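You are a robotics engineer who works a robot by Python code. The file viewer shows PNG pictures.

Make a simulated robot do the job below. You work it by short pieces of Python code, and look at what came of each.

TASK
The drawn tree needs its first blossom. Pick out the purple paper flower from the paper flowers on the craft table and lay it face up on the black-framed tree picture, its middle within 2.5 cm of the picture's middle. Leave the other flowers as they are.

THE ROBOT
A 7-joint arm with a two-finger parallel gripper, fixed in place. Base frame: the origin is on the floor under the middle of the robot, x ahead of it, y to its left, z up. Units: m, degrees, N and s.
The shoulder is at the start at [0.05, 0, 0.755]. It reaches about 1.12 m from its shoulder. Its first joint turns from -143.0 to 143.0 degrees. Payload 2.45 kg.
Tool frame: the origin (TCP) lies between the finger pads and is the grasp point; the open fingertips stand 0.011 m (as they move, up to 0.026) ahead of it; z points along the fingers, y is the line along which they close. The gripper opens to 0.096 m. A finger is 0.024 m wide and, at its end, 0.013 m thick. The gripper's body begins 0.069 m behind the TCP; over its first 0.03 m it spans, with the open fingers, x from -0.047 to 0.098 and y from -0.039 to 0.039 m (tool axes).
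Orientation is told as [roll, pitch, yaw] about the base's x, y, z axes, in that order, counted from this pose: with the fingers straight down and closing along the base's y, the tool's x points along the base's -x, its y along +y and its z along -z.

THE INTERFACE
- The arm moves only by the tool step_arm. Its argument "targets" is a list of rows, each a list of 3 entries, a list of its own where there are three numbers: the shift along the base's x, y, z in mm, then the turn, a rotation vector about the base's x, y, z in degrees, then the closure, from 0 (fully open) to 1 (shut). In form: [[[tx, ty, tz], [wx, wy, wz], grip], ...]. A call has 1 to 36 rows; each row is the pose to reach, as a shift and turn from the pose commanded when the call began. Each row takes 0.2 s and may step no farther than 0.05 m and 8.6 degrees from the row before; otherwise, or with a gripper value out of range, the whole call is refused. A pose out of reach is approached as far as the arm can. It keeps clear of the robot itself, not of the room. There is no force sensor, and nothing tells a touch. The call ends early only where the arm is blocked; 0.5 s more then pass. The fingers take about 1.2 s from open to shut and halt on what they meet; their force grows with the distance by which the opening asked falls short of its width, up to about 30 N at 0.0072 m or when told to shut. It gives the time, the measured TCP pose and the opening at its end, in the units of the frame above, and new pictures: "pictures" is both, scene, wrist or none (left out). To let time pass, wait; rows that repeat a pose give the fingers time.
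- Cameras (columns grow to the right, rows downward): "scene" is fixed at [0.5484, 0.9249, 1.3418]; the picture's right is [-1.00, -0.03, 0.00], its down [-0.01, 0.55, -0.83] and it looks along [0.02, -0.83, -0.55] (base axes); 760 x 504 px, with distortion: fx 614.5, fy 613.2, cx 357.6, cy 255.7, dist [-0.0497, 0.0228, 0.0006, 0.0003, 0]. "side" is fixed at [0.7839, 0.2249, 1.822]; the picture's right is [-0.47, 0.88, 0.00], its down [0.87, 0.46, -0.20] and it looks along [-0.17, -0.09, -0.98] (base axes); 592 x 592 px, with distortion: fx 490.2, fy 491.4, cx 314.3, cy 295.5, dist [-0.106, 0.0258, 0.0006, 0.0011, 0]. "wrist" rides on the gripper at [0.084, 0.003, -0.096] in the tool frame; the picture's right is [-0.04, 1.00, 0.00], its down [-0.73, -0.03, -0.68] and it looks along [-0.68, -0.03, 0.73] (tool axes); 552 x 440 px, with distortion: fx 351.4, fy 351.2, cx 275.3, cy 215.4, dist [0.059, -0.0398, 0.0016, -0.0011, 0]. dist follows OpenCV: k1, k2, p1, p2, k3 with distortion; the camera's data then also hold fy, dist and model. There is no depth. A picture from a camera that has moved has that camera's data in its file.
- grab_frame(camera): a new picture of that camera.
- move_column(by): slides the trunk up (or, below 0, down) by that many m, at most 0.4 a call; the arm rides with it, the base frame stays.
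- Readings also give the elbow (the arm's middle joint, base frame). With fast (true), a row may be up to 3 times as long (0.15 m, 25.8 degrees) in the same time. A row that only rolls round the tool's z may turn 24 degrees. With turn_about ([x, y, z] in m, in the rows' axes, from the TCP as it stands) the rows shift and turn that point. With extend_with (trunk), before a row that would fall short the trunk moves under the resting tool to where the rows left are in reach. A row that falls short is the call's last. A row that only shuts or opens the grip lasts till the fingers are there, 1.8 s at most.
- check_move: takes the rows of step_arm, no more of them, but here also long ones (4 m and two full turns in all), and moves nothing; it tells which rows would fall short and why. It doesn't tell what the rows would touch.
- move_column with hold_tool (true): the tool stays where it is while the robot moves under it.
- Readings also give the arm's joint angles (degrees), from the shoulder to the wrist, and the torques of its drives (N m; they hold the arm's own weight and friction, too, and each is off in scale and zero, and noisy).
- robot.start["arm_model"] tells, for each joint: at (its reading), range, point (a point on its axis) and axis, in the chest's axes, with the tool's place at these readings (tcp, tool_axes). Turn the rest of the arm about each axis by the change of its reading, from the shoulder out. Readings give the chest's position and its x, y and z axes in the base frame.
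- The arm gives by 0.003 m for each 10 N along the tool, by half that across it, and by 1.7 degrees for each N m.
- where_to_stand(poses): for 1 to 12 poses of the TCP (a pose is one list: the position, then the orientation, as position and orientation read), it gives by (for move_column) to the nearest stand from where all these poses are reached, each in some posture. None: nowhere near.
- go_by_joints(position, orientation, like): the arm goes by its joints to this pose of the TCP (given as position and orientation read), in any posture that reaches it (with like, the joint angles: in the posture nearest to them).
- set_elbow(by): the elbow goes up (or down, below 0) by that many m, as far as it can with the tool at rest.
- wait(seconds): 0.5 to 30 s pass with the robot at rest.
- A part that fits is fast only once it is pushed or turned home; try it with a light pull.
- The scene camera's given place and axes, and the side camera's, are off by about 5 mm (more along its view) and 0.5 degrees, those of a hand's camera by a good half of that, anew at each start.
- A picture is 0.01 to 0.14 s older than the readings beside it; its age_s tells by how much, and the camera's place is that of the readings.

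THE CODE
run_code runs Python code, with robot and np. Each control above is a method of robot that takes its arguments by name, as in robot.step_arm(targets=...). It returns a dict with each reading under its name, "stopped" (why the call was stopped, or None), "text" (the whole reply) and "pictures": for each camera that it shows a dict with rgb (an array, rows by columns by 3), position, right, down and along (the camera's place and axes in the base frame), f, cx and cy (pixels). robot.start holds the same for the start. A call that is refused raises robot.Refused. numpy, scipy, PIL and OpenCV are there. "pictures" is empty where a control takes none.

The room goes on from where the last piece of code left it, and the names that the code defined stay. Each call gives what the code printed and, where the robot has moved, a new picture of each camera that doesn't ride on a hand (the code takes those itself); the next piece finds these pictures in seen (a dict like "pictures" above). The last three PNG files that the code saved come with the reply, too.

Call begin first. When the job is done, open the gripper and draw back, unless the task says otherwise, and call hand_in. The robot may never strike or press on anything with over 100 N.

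Request:
begin()

```text
The code runs in /workdir/runs/start0.
t: 0.0
position: [0.387, 0.4392, 1.0507]
orientation: [0.0, -0.1, -0.1]
grip_width: 0.0961
joint angles: [-52.1, 11.8, -0.3, 7.2, 0.5, 38.5, 52.7]
joint torques: [-0.67, -9.97, 0.24, -4.32, -0.03, -0.2, -0.08]
elbow: [0.2493, 0.2572, 1.276]
trunk travel left (down, up): [-0.415, 0.225]
chest position: [-0.0002, -0.0013, 0.84]
chest axes: [[1.0, -0.0002, 0.0], [0.0002, 1.0, -0.0003], [0.0, 0.0003, 1.0]]
at 0 s; pictures: scene, side
```

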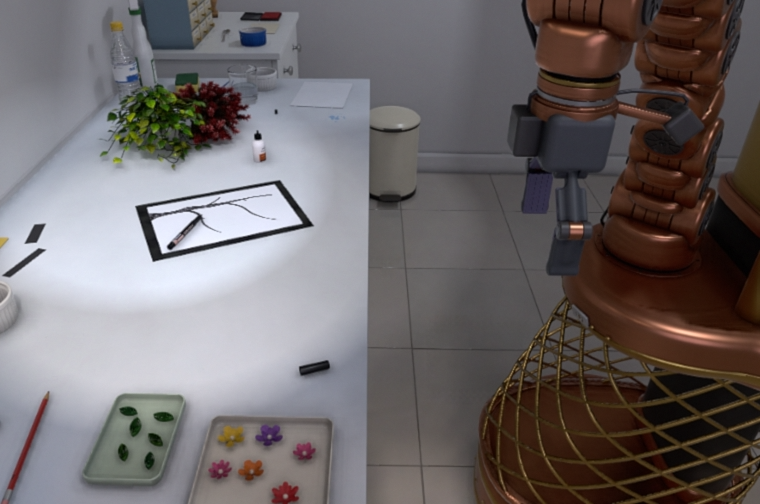

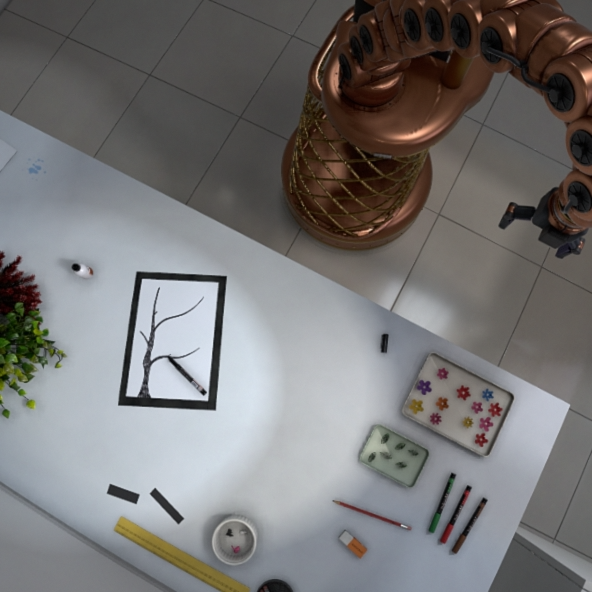

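```python
import numpy as np, cv2
from PIL import Image
s=robot.start
for k,v in s.items():
    if k not in('pictures','text'): print(k,v)
for k,v in s['pictures'].items():
    print(k,{a:b for a,b in v.items() if a!='rgb'})
def crop(p,box,sc,name):
    im=Image.fromarray(p['rgb']).crop(box)
    im=im.resize((int(im.width*sc),int(im.height*sc)),Image.BICUBIC); im.save(name)
crop(s['pictures']['side'],(390,340,530,470),7,'a.png')
crop(s['pictures']['side'],(100,255,250,425),6,'b.png')
crop(s['pictures']['scene'],(170,400,350,504),6,'c.png')
```

```text
stopped None
t 0.0
position [0.387, 0.4392, 1.0507]
orientation [0.0, -0.1, -0.1]
grip_width 0.0961
joint angles [-52.1, 11.8, -0.3, 7.2, 0.5, 38.5, 52.7]
joint torques [-0.67, -9.97, 0.24, -4.32, -0.03, -0.2, -0.08]
elbow [0.2493, 0.2572, 1.276]
trunk travel left (down, up) [-0.415, 0.225]
chest position [-0.0002, -0.0013, 0.84]
chest axes [[1.0, -0.0002, 0.0], [0.0002, 1.0, -0.0003], [0.0, 0.0003, 1.0]]
arm_model {'at': [-52.11, 11.84, -0.26, 7.24, 0.5, 38.51, 52.71], 'range': [[-141.0, 141.0], [-24.0, 37.0], [-36.0, 36.0], [-17.0, 37.0], [-164.0, 164.0], [-39.0, 39.0], [-172.0, 172.0]], 'point': [[0.05, -0.0002, -0.0849], [0.076, 0.0331, 0.1321], [0.1255, 0.0972, 0.2456], [0.2462, 0.2564, 0.4361], [0.2844, 0.3064, 0.4661], [0.3858, 0.4392, 0.4225], [0.3858, 0.4392, 0.3625]], 'axis': [[0.0, 0.0003, -1.0], [-2.3676, 1.8424, 0.0005], [0.9997, 1.285, -1.1616], [-3.1698, 2.4395, -0.0294], [0.5478, 0.717, 0.431], [-2.3842, 1.8208, 0.0013], [-0.0004, 0.0003, -1.0]], 'slides': [False, False, False, False, False, False, False], 'tcp': [0.3857, 0.4392, 0.2109], 'tool_axes': [[-1.0, 0.0014, 0.0004], [0.0014, 1.0, 0.0003], [-0.0004, 0.0003, -1.0]]}
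scene {'position': array([0.5484, 0.9249, 1.3418]), 'right': array([-0.9996, -0.0268,  0.    ]), 'down': array([-0.0148,  0.5519, -0.8338]), 'along': array([ 0.0223, -0.8335, -0.5521]), 'f': 614.5, 'cx': 357.6, 'cy': 255.7, 'fy': 613.2, 'dist': array([-0.0497,  0.0228,  0.0006,  0.0003,  0.    ]), 'model': 'radial', 'age_s': 0.041}
wrist {'position': array([0.3028, 0.4433, 1.1464]), 'right': array([4.150e-02, 9.991e-01, 1.000e-04]), 'down': array([ 0.7335, -0.0306,  0.679 ]), 'along': array([ 0.6784, -0.0281, -0.7341]), 'f': 351.4, 'cx': 275.3, 'cy': 215.4, 'fy': 351.2, 'dist': array([ 0.059 , -0.0398,  0.0016, -0.0011,  0.    ]), 'model': 'radial', 'age_s': 0.031}
side {'position': array([0.7839, 0.2249, 1.822 ]), 'right': array([-0.4658,  0.8849,  0.    ]), 'down': array([ 0.8677,  0.4567, -0.1965]), 'along': array([-0.1739, -0.0915, -0.9805]), 'f': 490.2, 'cx': 314.3, 'cy': 295.5, 'fy': 491.4, 'dist': array([-0.106 ,  0.0258,  0.0006,  0.0011,  0.    ]), 'model': 'radial', 'age_s': 0.054}
at 0 s; pictures: a.png, b.png, c.png
```

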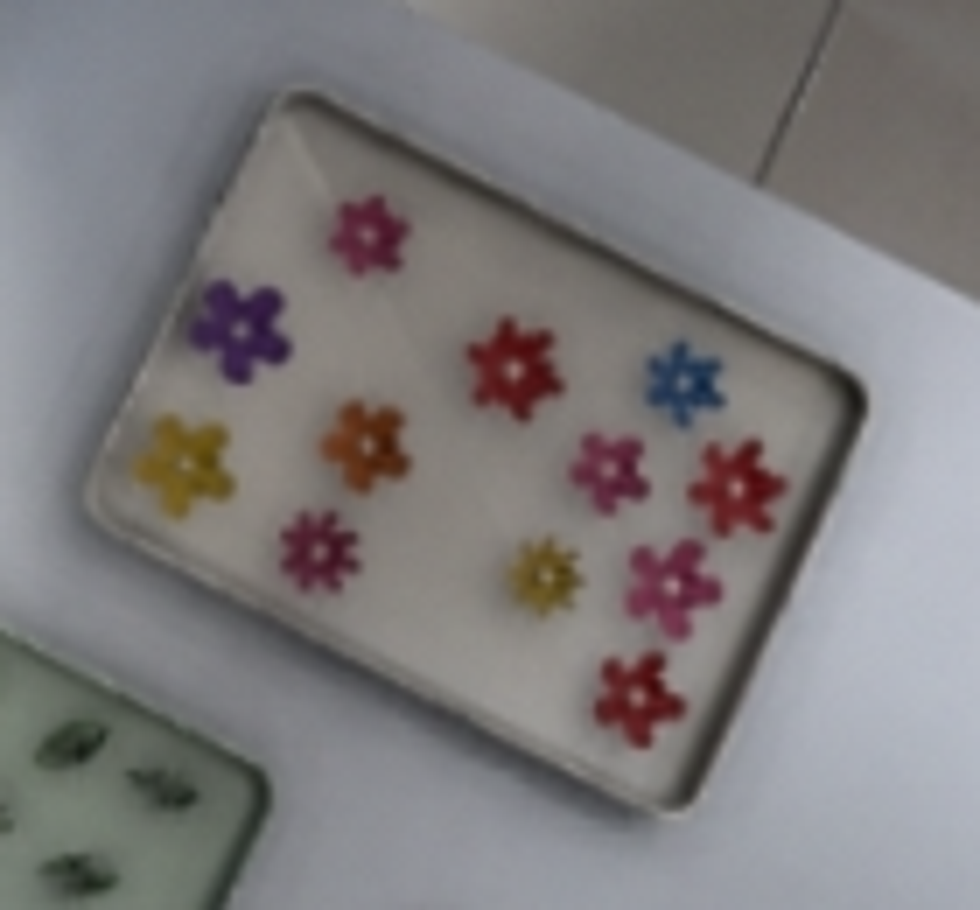

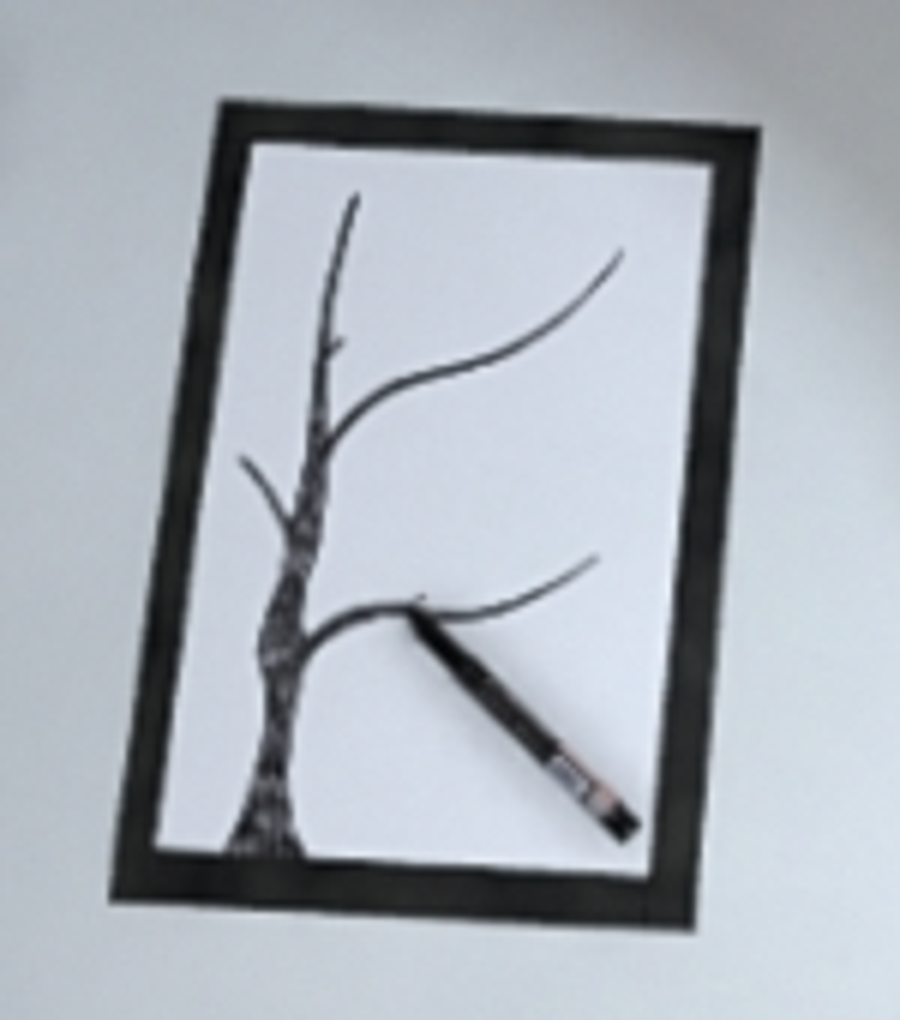

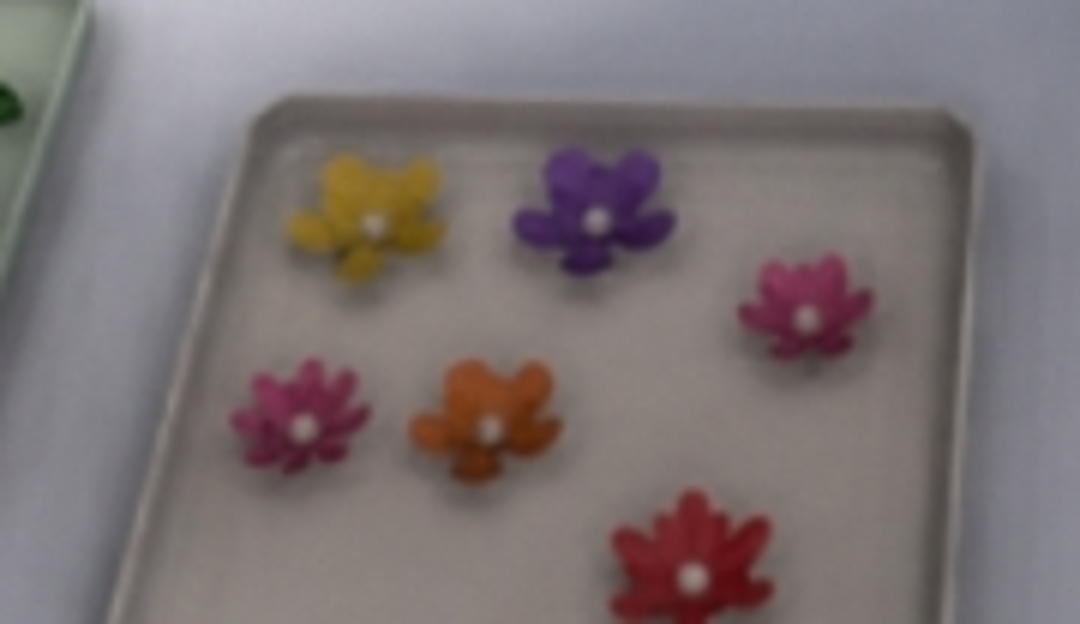

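```python
def Kof(p): return np.array([[p['f'],0,p['cx']],[0,p['fy'],p['cy']],[0,0,1.]])
def Rof(p): return np.array([p['right'],p['down'],p['along']])
def ray(p,uv):
    n=cv2.undistortPoints(np.array([[uv]],float),Kof(p),np.array(p['dist'],float))[0,0]
    d=Rof(p).T@np.array([n[0],n[1],1]); return np.array(p['position']),d/np.linalg.norm(d)
def onz(p,uv,z):
    o,d=ray(p,uv); return o+d*(z-o[2])/d[2]
def tri(*obs):
    A=np.zeros((3,3));b=np.zeros(3);rs=[ray(p,uv) for p,uv in obs]
    for o,d in rs:
        M=np.eye(3)-np.outer(d,d);A+=M;b+=M@o
    x=np.linalg.solve(A,b)
    return x,[np.linalg.norm(np.cross(x-o,d)) for o,d in rs]
def proj(p,X):
    X=np.atleast_2d(np.array(X,float)); c=(X-p['position'])@Rof(p).T
    return cv2.projectPoints(c,np.zeros(3),np.zeros(3),Kof(p),np.array(p['dist'],float))[0][:,0]
np.set_printoptions(precision=4,suppress=True)
sc=s['pictures']['scene'];sd=s['pictures']['side']
def A(u,v): return (390+u/7-.5,340+v/7-.5)
def C(u,v): return (170+u/6-.5,400+v/6-.5)
def B(u,v): return (100+u/6-.5,255+v/6-.5)
for n,a,c in [('purple',(241,331),(597,220)),('yellow',(185,463),(374,225)),('pink',(368,236),(807,318)),('orange',(366,446),(490,429)),('mag',(320,551),(305,428)),('red',(515,371),(693,577))]:
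    print(n,tri((sd,A(*a)),(sc,C(*c))))
cs=[]
for b,c in [((220,99),(280,180.5)),((762,127),(313.5,225)),((695,932),(152.5,261)),((109,900),(135.5,206))]:
    x,e=tri((sd,B(*b)),(sc,c));print(x,e);cs.append(x)
print(np.mean(cs,0))
crop(sd,(200,500,310,592),7,'a.png')
Image.fromarray(s['pictures']['wrist']['rgb']).save('b.png')
```

```text
purple (array([0.6652, 0.4299, 0.7502]), [np.float64(0.004057543048051079), np.float64(0.004057543048050935)])
yellow (array([0.7096, 0.4322, 0.7499]), [np.float64(0.004529391030997643), np.float64(0.0045293910309974214)])
pink (array([0.6204, 0.4526, 0.75  ]), [np.float64(0.0039934883939806405), np.float64(0.003993488393980697)])
orange (array([0.6787, 0.48  , 0.7492]), [np.float64(0.003952841871161582), np.float64(0.003952841871161533)])
mag (array([0.714 , 0.4811, 0.7493]), [np.float64(0.004086765760830929), np.float64(0.004086765760830937)])
red (array([0.6362, 0.5116, 0.7495]), [np.float64(0.0034822309732619764), np.float64(0.0034822309732621473)])
[ 0.74   -0.2602  0.7503] [np.float64(0.007121825819429483), np.float64(0.007121825819429549)]
[ 0.6522 -0.0693  0.7532] [np.float64(0.0060615976540284765), np.float64(0.006061597654028536)]
[0.9207 0.0552 0.7497] [np.float64(0.006600778442034996), np.float64(0.00660077844203493)]
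[ 1.015  -0.14    0.7497] [np.float64(0.007441612907616284), np.float64(0.007441612907616065)]
[ 0.832  -0.1036  0.7507]
at 0 s; pictures: a.png, b.png
```

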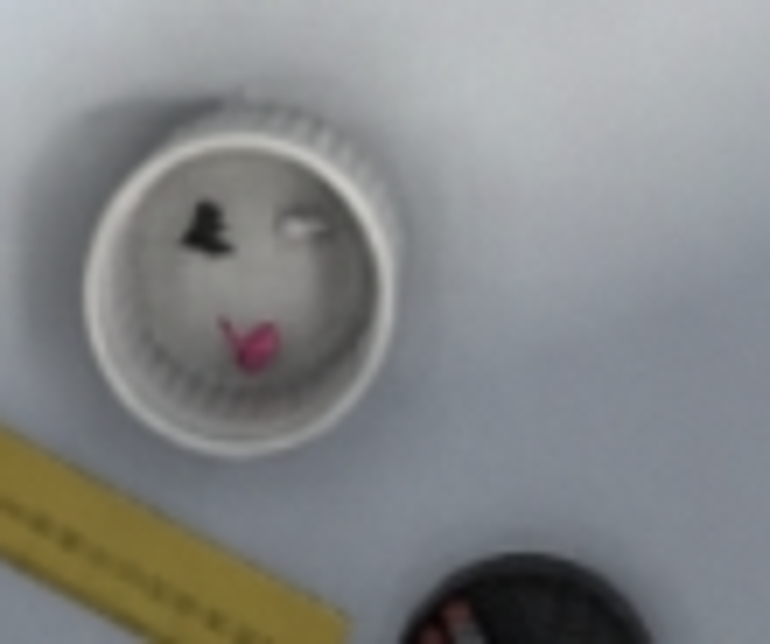

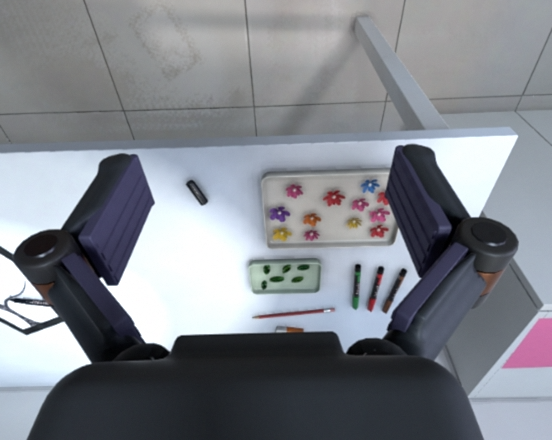

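```python
from scipy.spatial.transform import Rotation as Ro
for yaw in (0,30,60,90,-30,-60,-90):
    r=robot.where_to_stand(poses=[[0.665,0.43,0.755,0,0,yaw],[0.665,0.43,0.88,0,0,yaw],[0.83,-0.10,0.755,0,0,yaw],[0.83,-0.10,0.88,0,0,yaw]])
    print(yaw,r['text'])
print(robot.check_move(targets=[[[250,-10,-100],[0,0,0],0],[[278,-10,-200],[0,0,0],0],[[278,-10,-295],[0,0,0],0],[[278,-10,-200],[0,0,0],0],[[445,-540,-200],[0,0,0],0],[[445,-540,-295],[0,0,0],0]])['text'])
```

```text
0 by: None
30 by: None
60 by: None
90 by: None
-30 by: None
-60 by: None
-90 by: None
would fall short: row 1, 2, 3, 4, 5, 6 (row 1: joint 6 at its end (1 is at the shoulder); short by 0.186 m and 0.0 degrees; no clear posture reaches the last pose from here; it does with the tool turned by [0.0, -15.0, 0.0] degrees about the base axes; with extend_with the robot looks for a place from which the rows are in reach)
at 0 s; pictures: scene, side
```

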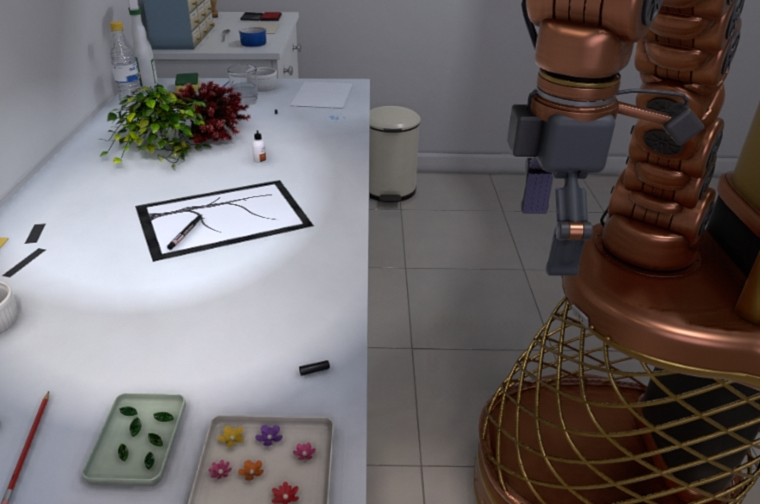

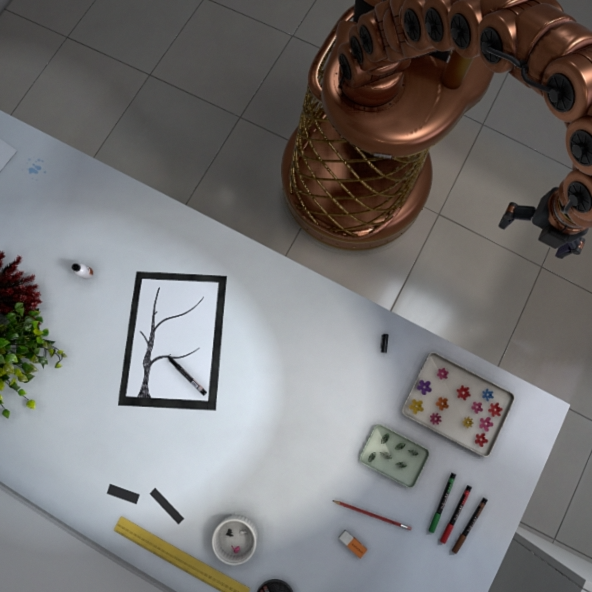

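```python
import time
for nm,xy in (('flower',(0.665,0.43)),('pic',(0.83,-0.10))):
    az=np.arctan2(xy[1],xy[0]-0.05)
    for z in (0.755,0.80,0.88):
        out=[]
        for tilt in (0,5,10,15,20,30):
            R=Ro.from_euler('z',az)*Ro.from_euler('y',-tilt,degrees=True)
            e=R.as_euler('xyz',degrees=True)
            r=robot.where_to_stand(poses=[[xy[0],xy[1],z,*map(float,e)]])
            out.append((tilt,r['text']))
        print(nm,z,out)
```

```text
flower 0.755 [(0, 'by: None'), (5, 'by: 0.2'), (10, 'by: 0.1'), (15, 'by: 0.0'), (20, 'by: 0.0'), (30, 'by: 0.0')]
flower 0.8 [(0, 'by: None'), (5, 'by: 0.2'), (10, 'by: 0.1'), (15, 'by: 0.1'), (20, 'by: 0.0'), (30, 'by: 0.0')]
flower 0.88 [(0, 'by: None'), (5, 'by: 0.2'), (10, 'by: 0.2'), (15, 'by: 0.1'), (20, 'by: 0.1'), (30, 'by: 0.0')]
pic 0.755 [(0, 'by: None'), (5, 'by: None'), (10, 'by: 0.2'), (15, 'by: 0.1'), (20, 'by: 0.1'), (30, 'by: 0.0')]
pic 0.8 [(0, 'by: None'), (5, 'by: None'), (10, 'by: 0.2'), (15, 'by: 0.2'), (20, 'by: 0.1'), (30, 'by: 0.0')]
pic 0.88 [(0, 'by: None'), (5, 'by: None'), (10, 'by: 0.2'), (15, 'by: 0.2'), (20, 'by: 0.2'), (30, 'by: 0.1')]
at 0 s; pictures: scene, side
```

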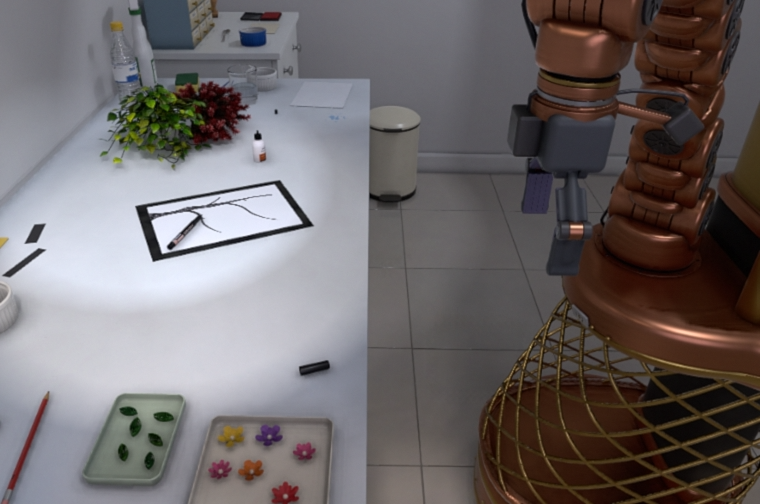

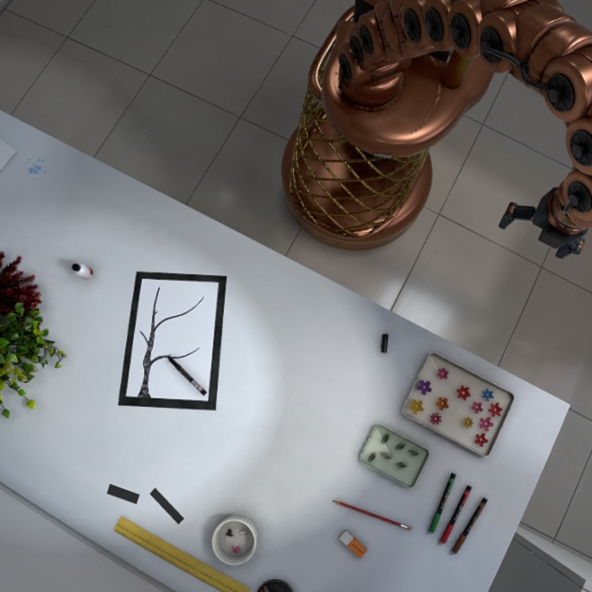

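```python
R0=np.diag([-1.,1,-1])
last=robot.move_column(by=0.22); print(last['text'])
def Rm(r): return Ro.from_euler('xyz',r['orientation'],degrees=True)
def rows_to(pos,R,grip,frm=None,step=0.025,astep=5,ease=True):
    p0,Ra=(np.array(last['position']),Rm(last)) if frm is None else frm
    d=np.array(pos)-p0; w=(R*Ra.inv()).as_rotvec(degrees=True)
    n=int(max(1,np.ceil(np.linalg.norm(d)/step),np.ceil(np.linalg.norm(w)/astep)))
    return [[(d*1000*k/n).tolist(),(w*k/n).tolist(),float(grip)] for k in range(1,n+1)]
def ori(az,tilt,yaw):
    # tool yaw (closing axis = y turned by yaw), then lean outward by tilt toward azimuth az
    ax=np.array([np.sin(np.radians(az)),-np.cos(np.radians(az)),0])
    return Ro.from_rotvec(ax*np.radians(tilt))*Ro.from_euler('z',yaw,degrees=True)
for z in (0.95,0.88,0.83):
  for t in (5,10,15):
    rr=rows_to([0.66,0.43,z],ori(35,t,0),0)
    print(z,t,len(rr),robot.check_move(targets=rr)['text'])
```

```text
t: 3.3
position: [0.3861, 0.4406, 1.2695]
orientation: [0.0, -0.1, -0.1]
grip_width: 0.0961
joint angles: [-51.9, 11.9, -0.3, 7.1, 0.6, 38.7, 52.7]
joint torques: [-0.57, -10.77, 0.7, -2.72, -0.03, -0.56, -0.07]
elbow: [0.2461, 0.2557, 1.4934]
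trunk travel left (down, up): [-0.635, 0.005]
chest position: [-0.0006, 0.0013, 1.0586]
chest axes: [[1.0, 0.0, 0.0], [0.0, 1.0, -0.0003], [0.0, 0.0003, 1.0]]
0.95 5 17 every row is in reach
0.95 10 17 every row is in reach
0.95 15 17 every row is in reach
0.88 5 20 every row is in reach
0.88 10 20 every row is in reach
0.88 15 20 every row is in reach
0.83 5 21 every row is in reach
0.83 10 21 every row is in reach
0.83 15 21 every row is in reach
at 3 s; pictures: scene, side
```

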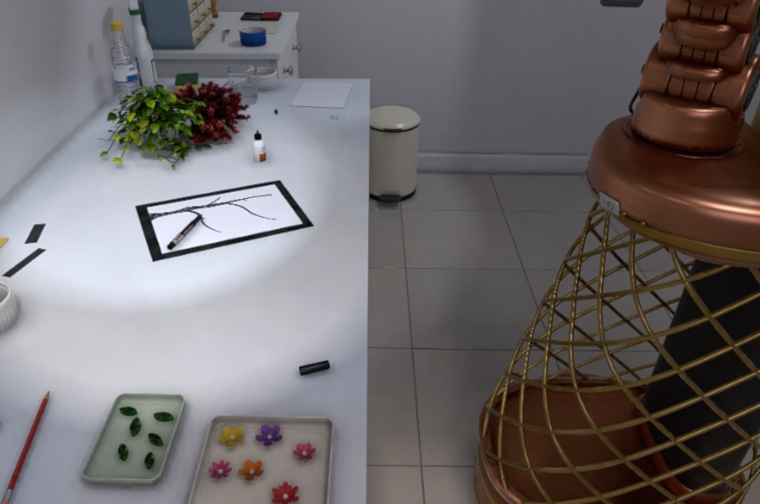

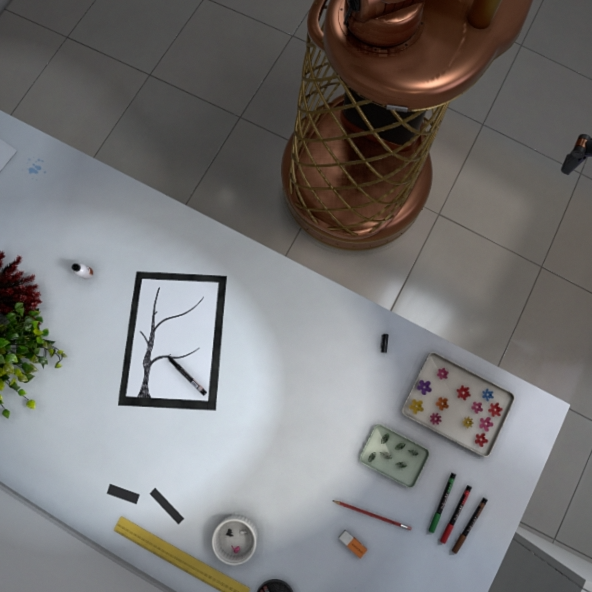

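```python
def go(pos,R,grip,pics='wrist',**k):
    global last
    rr=rows_to(pos,R,grip,**k)
    assert len(rr)<=36,len(rr)
    c=robot.check_move(targets=rr)['text']
    if 'every row' not in c:
        print('NOT MOVED',c); return None
    last=robot.step_arm(targets=rr,pictures=pics)
    print(last['stopped'],last['position'],last['orientation'],last['grip_width'],last['joint angles'])
    return last
def wr(name=None,sc=2):
    p=robot.grab_frame(camera='wrist')['pictures']['wrist']
    if name: crop(p,(0,0,552,440),sc,name)
    return p
go([0.65,0.43,0.86],ori(35,5,0),0)
W1=wr('a.png')
```

```text
None [0.6505, 0.4295, 0.8617] [2.8, -3.8, 0.2] 0.0961 [-40.3, 26.5, 3.3, 5.4, -1.0, 24.7, 33.8]
at 8 s; pictures: scene, side, a.png
```

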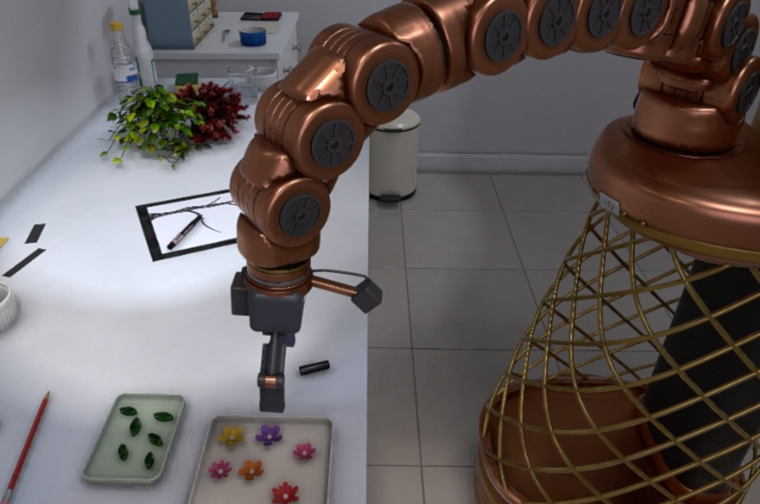

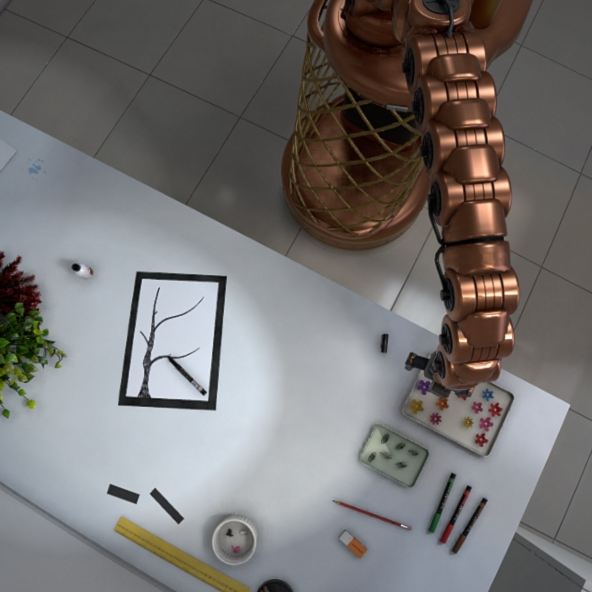

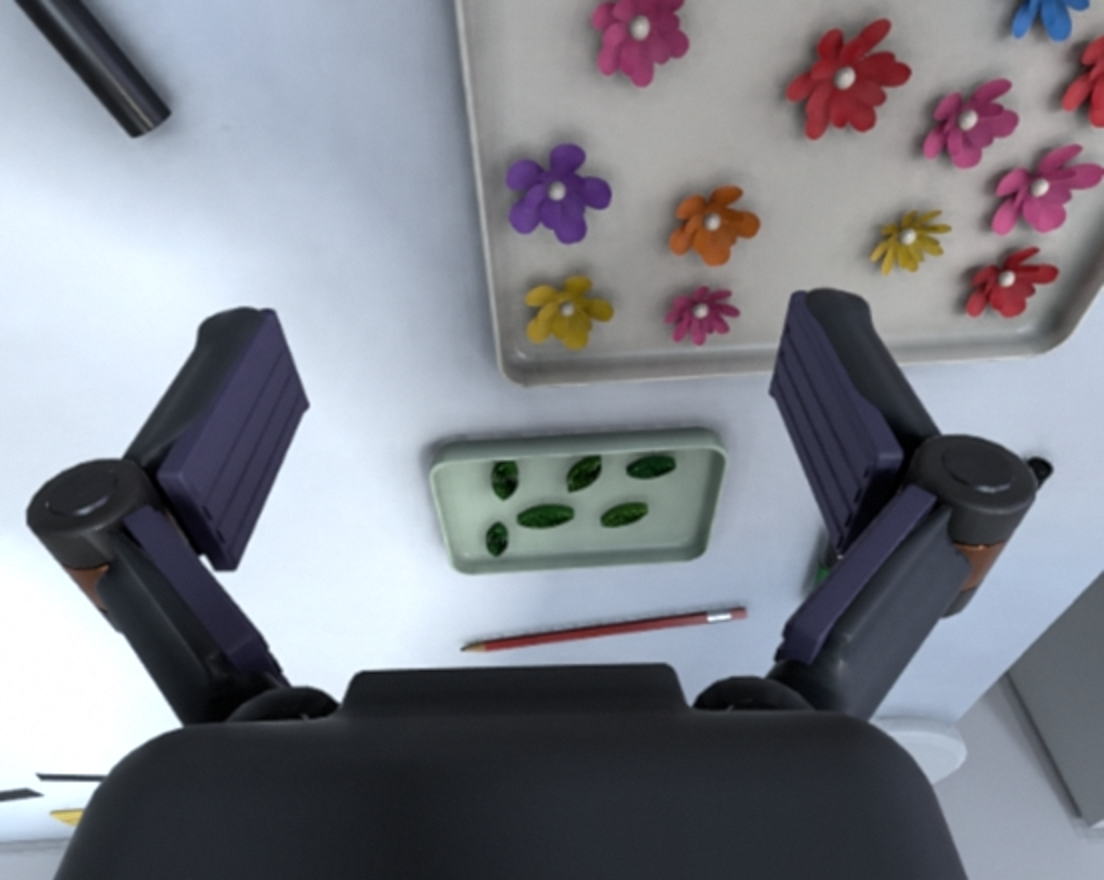

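```python
go([0.60,0.43,0.82],ori(35,5,0),0); W2=wr('a.png')
go([0.665,0.43,0.82],ori(35,5,45),0); W3=wr('b.png')
go([0.665,0.43,0.82],ori(35,5,90),0); W4=wr('c.png')
```

```text
None [0.5997, 0.4305, 0.821] [2.8, -4.5, -0.4] 0.0961 [-41.7, 24.4, 2.6, 11.3, -2.4, 18.8, 38.3]
None [0.6637, 0.43, 0.8166] [-0.9, -4.8, 44.9] 0.0961 [-34.8, 29.1, -0.1, 3.3, 0.1, 24.9, -9.9]
None [0.6662, 0.4294, 0.8216] [-3.9, -2.7, 90.3] 0.0961 [-23.5, 29.9, -7.7, 1.7, -0.2, 26.3, -51.2]
at 14 s; pictures: scene, side, a.png, b.png, c.png
```

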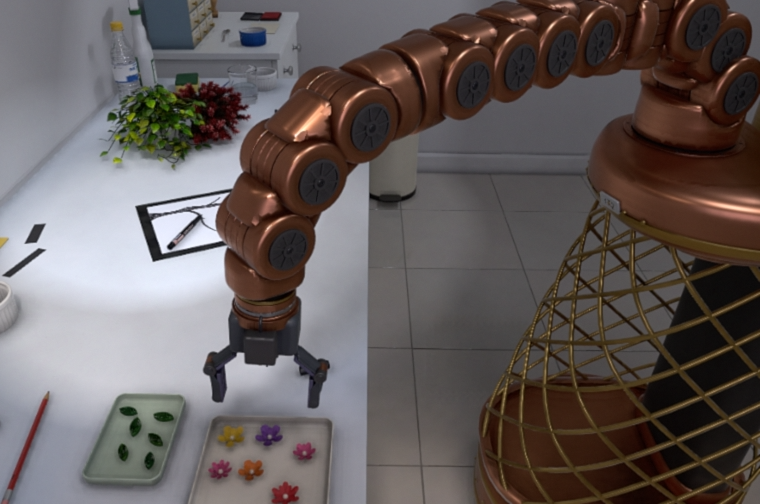

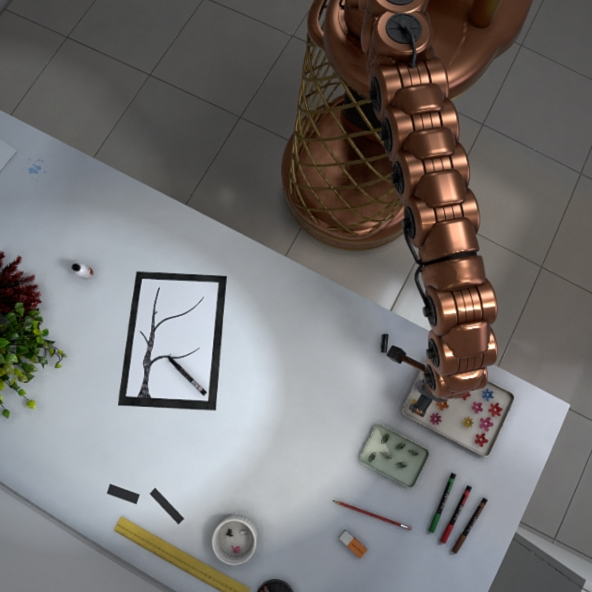

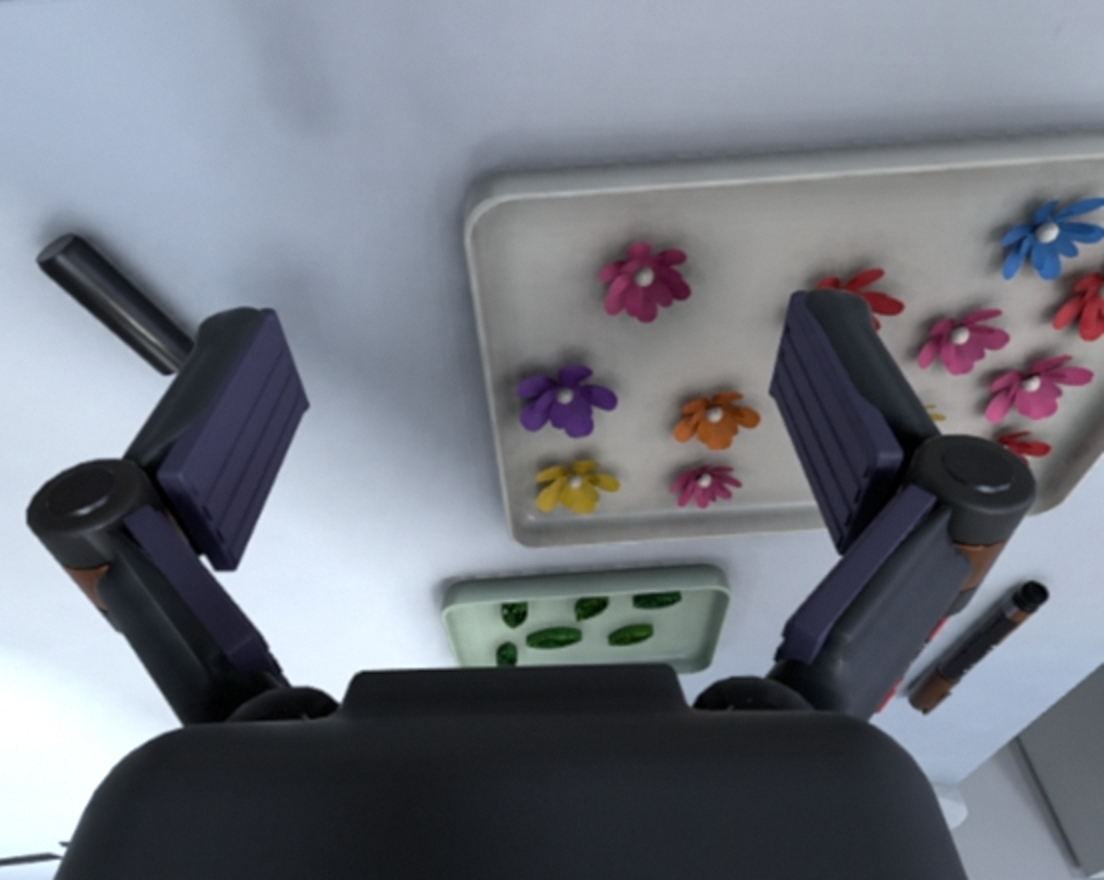

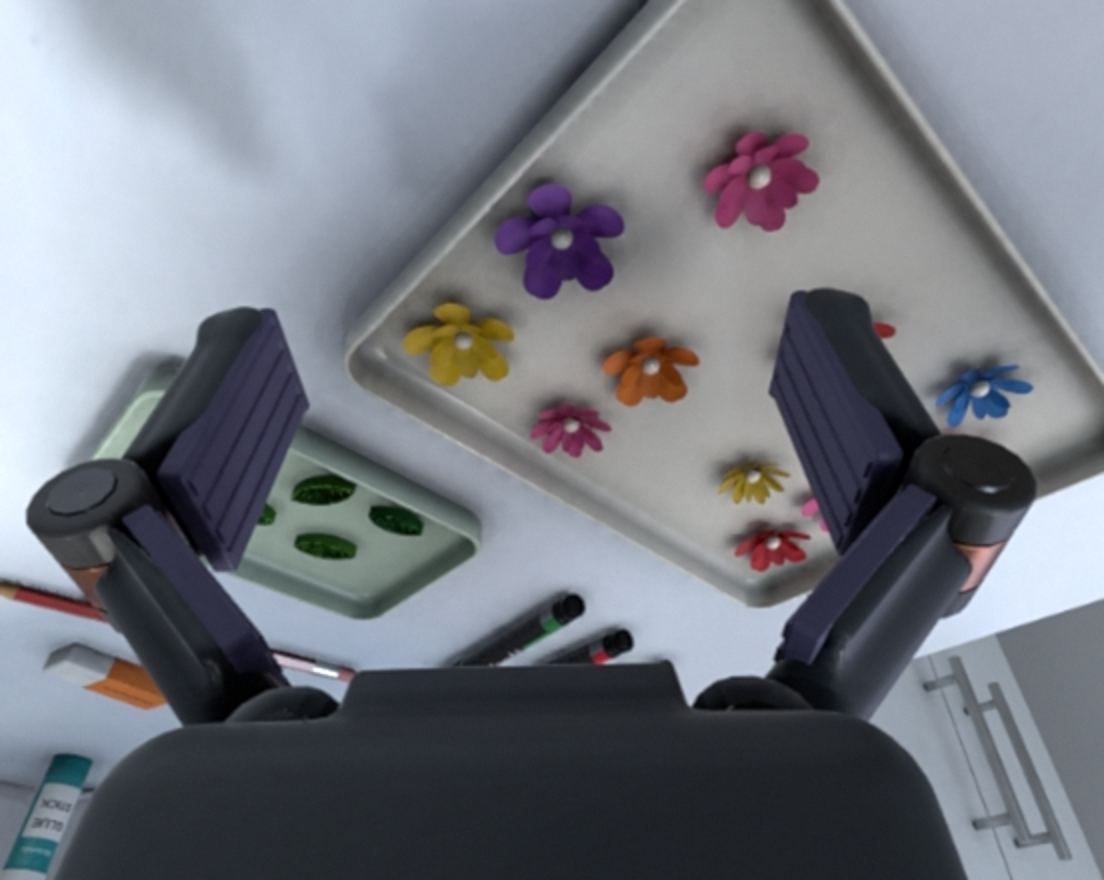

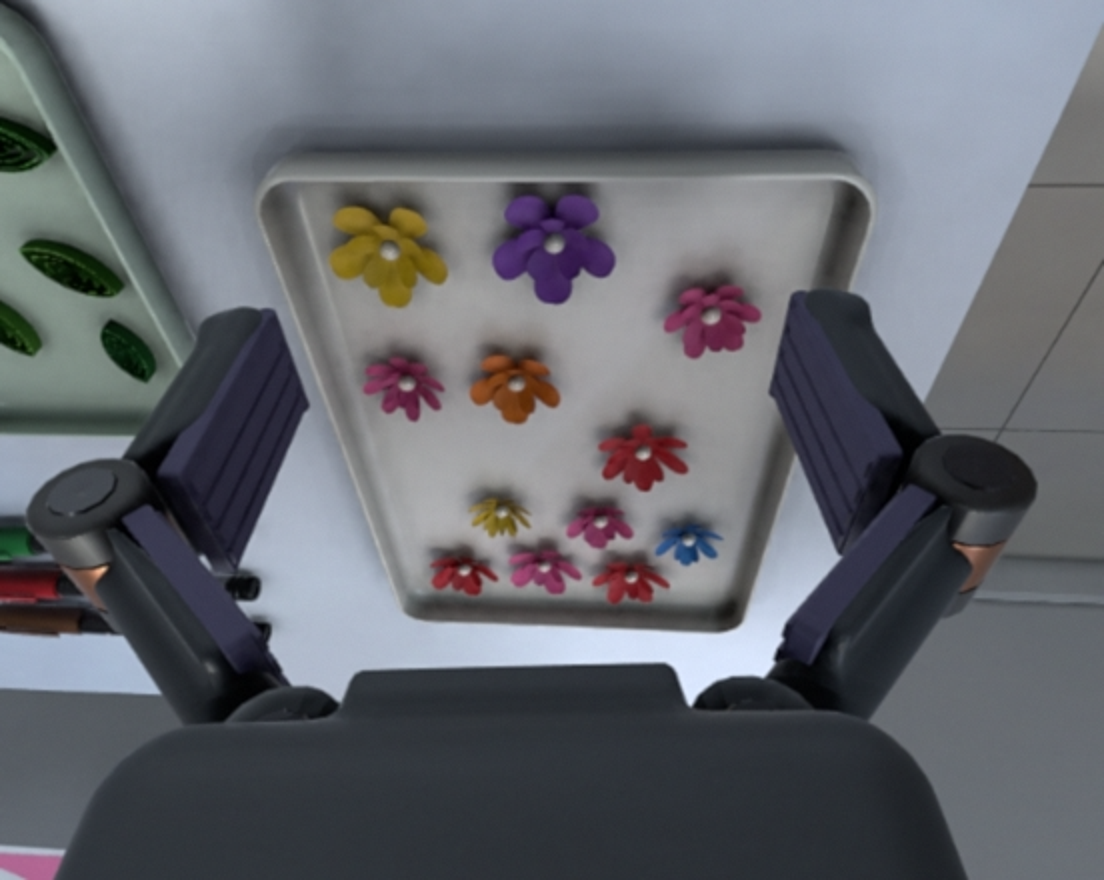

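```python
from scipy.optimize import least_squares
Ws=[W1,W2,W3,W4]
obs={'purple':[(557,190),(565,397),(562,239),(554,243)],
'yellow':[(567,310),(575,482),(463,342),(389,251)],
'pink':[(640,27),(644,276),(760,177),(711,316)],
'orange':[(712,222),(714,414),(651,367),(516,384)],
'mag':[(701,311),(705,481),(571,425),(407,384)],
'red':[(845,77),None,None,(643,453)],
'y2':[(908,237),None,(753,477),(502,513)],
'r3':[(1006,278),None,(773,544),(464,570)],
'blue':[None,(1047,233),(981,388),(689,540)],
'p2':[(968,119),(960,336),None,(600,523)]}
def refine(p,uv):
    g=p['rgb'].astype(float).min(2); u,v=uv
    for _ in range(3):
        yy,xx=np.mgrid[0:440,0:552]; m=(xx-u)**2+(yy-v)**2<6.5**2
        vals=g[m]; lo=np.percentile(vals,15); hi=vals.max()
        w=np.clip((g-lo)/(hi-lo)-.25,0,.3)*m
        u,v=(w*xx).sum()/w.sum(),(w*yy).sum()/w.sum()
    return u,v
O={k:[None if q is None else (q[0]/2-.25,q[1]/2-.25) for q in v] for k,v in obs.items()}
def corr(p,x):
    q=dict(p); R=Rof(p); q['position']=p['position']+R.T@x[:3]
    R2=Ro.from_rotvec(x[3:6]).as_matrix()@R; q['right'],q['down'],q['along']=R2; return q
names=list(O)
X0=np.array([tri(*[(Ws[i],q) for i,q in enumerate(O[k]) if q])[0] for k in names]);print(X0)
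def res(x):
    r=[];cs=[corr(p,x) for p in Ws]
    for j,k in enumerate(names):
        for i,q in enumerate(O[k]):
            if q: r+=list((proj(cs[i],x[6+3*j:9+3*j])[0]-q)/0.6)
    return np.r_[r,x[:3]/0.003,x[3:6]/0.005]
f=least_squares(res,np.r_[np.zeros(6),X0.ravel()]); XC=f.x[:6]
print(XC,np.sqrt(np.mean(f.fun**2))*.6)
for k,x in zip(names,f.x[6:].reshape(-1,3)): print(k,x)
J=f.jac;print(np.sqrt(np.diag(np.linalg.inv(J.T@J)))[:9])
ims=[]
for W,q in zip(Ws,O['purple']):
    u,v=int(q[0]),int(q[1]); ims.append(np.array(Image.fromarray(W['rgb']).crop((u-40,v-40,u+40,v+40)).resize((560,560),Image.BICUBIC))); print(u-40,v-40)
Image.fromarray(np.vstack([np.hstack(ims[:2]),np.hstack(ims[2:])])).save('a.png')
```

```text
[[0.6692 0.4376 0.7459]
 [0.7143 0.4399 0.7461]
 [0.6251 0.4611 0.7455]
 [0.6833 0.4879 0.7457]
 [0.7187 0.4884 0.746 ]
 [0.6417 0.5202 0.746 ]
 [0.694  0.5553 0.7461]
 [0.7142 0.597  0.7454]
 [0.6209 0.5699 0.7451]
 [0.6558 0.5598 0.7453]]
[ 0.0014  0.0008  0.0015 -0.0095 -0.0127  0.0124] 0.7660519915342128
purple [0.6678 0.4404 0.744 ]
yellow [0.7134 0.4437 0.7434]
pink [0.623  0.4627 0.7444]
orange [0.6809 0.4909 0.7437]
mag [0.7167 0.4923 0.7434]
red [0.6386 0.5221 0.7435]
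y2 [0.6904 0.5584 0.7432]
r3 [0.71   0.6007 0.742 ]
blue [0.6162 0.5696 0.7447]
p2 [0.6521 0.5618 0.7438]
[0.0007 0.0021 0.0023 0.0028 0.0032 0.0025 0.0004 0.0003 0.003 ]
238 54
242 158
240 79
236 81
at 14 s; pictures: a.png
```

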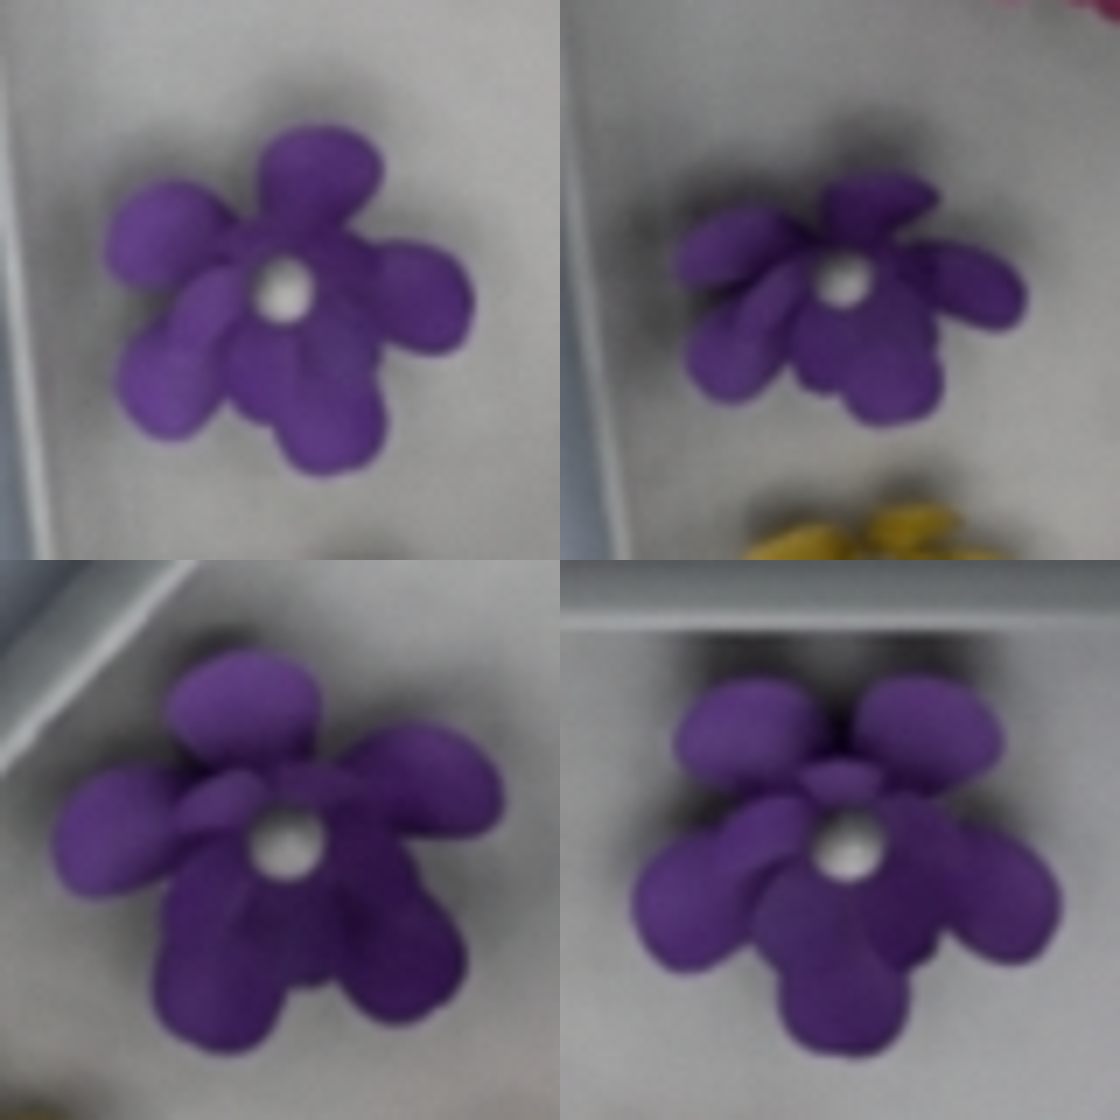

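```python
Cs=[corr(p,XC) for p in Ws]
org=[(238,54),(242,158),(240,79),(236,81)];off=[(0,0),(560,0),(0,560),(560,560)]
def Z(i,u,v): return (org[i][0]+(u-off[i][0])/7-.5,org[i][1]+(v-off[i][1])/7-.5)
P=f.x[6:9].copy()
tips={'-x':[(328,127),(888,174),(500,775),(1052,935)],
'+y':[(472,305),(1027,303),(435,1013),(845,1057)],
'+x':[(333,474),(895,425),(205,1050),(655,955)],
'+x-y':[(140,430),(712,396),(60,865),(700,697)],
'-x-y':[(118,215),(680,245),(240,652),(975,695)]}
for k,v in tips.items():
    x,e=tri(*[(Cs[i],Z(i,*q)) for i,q in enumerate(v)]);print(k,x,(x-P)*1000,np.array(e)*1000)
def H(u,v): return (u/2-.25,v/2-.25)
# rim corner
print(tri((Cs[0],H(507,376)),(Cs[1],H(517,541)),(Cs[2],H(348,358)),(Cs[3],H(268,187))))
print(tri((Cs[1],H(477,210)),(Cs[3],H(864,186))))
for z in (0.75,0.755,0.76):
    print(z,onz(Cs[0],H(478,190),z),onz(Cs[1],H(490,400),z),onz(Cs[2],H(500,178),z),onz(Cs[3],H(555,177),z))
cmdp=np.array([0.665,0.43,0.82]);cmdR=ori(35,5,90)
last=robot.step_arm(targets=[[[0,0,0],[0,0,0],0.52]],pictures='wrist');print(last['text'])
W5=wr('a.png')
S5=robot.grab_frame(camera='scene')['pictures']['scene'];crop(S5,(180,320,350,470),6,'b.png')
```

```text
-x [0.6516 0.4445 0.7486] [-16.273    4.0933   4.6249] [0.5008 0.8301 0.9374 1.2451]
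+y [0.6683 0.4568 0.7479] [ 0.4458 16.4258  3.8949] [0.1021 0.2476 0.4225 0.5564]
+x [0.682  0.4449 0.7507] [14.1109  4.5294  6.735 ] [0.8659 1.1612 0.7452 1.4834]
+x-y [0.6785 0.4272 0.7477] [ 10.6451 -13.1835   3.7797] [0.6976 0.215  0.4985 0.2032]
-x-y [0.6582 0.4259 0.748 ] [ -9.6103 -14.4337   4.0759] [0.7095 0.4977 1.2756 0.6808]
(array([0.7362, 0.4206, 0.752 ]), [np.float64(0.0005402153355573234), np.float64(0.0003868251662332451), np.float64(0.001908618592700479), np.float64(0.001778651660684729)])
(array([0.596 , 0.4197, 0.7534]), [np.float64(0.00016003265596096147), np.float64(0.0001600326559608765)])
0.75 [0.6641 0.4166 0.75  ] [0.662  0.4165 0.75  ] [0.6629 0.4158 0.75  ] [0.6673 0.4197 0.75  ]
0.755 [0.6616 0.4169 0.755 ] [0.6572 0.417  0.755 ] [0.6607 0.4144 0.755 ] [0.6669 0.4173 0.755 ]
0.76 [0.6591 0.4172 0.76  ] [0.6523 0.4175 0.76  ] [0.6585 0.4129 0.76  ] [0.6666 0.4149 0.76  ]
t: 14.9
position: [0.6653, 0.429, 0.8221]
orientation: [-3.9, -2.7, 90.3]
grip_width: 0.0463
joint angles: [-23.5, 29.8, -7.8, 1.8, -0.1, 26.3, -51.1]
joint torques: [-0.28, -14.43, 0.61, -4.37, -0.13, -0.34, -0.02]
elbow: [0.4752, 0.2783, 1.1476]
joints allow a turn about the tool's z of: [230.0, -120.0]
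trunk travel left (down, up): [-0.635, 0.005]
chest position: [-0.0006, 0.0012, 1.0605]
chest axes: [[1.0, 0.0, -0.0001], [0.0, 1.0, -0.0003], [0.0001, 0.0003, 1.0]]
at 15 s; pictures: scene, side, a.png, b.png
```

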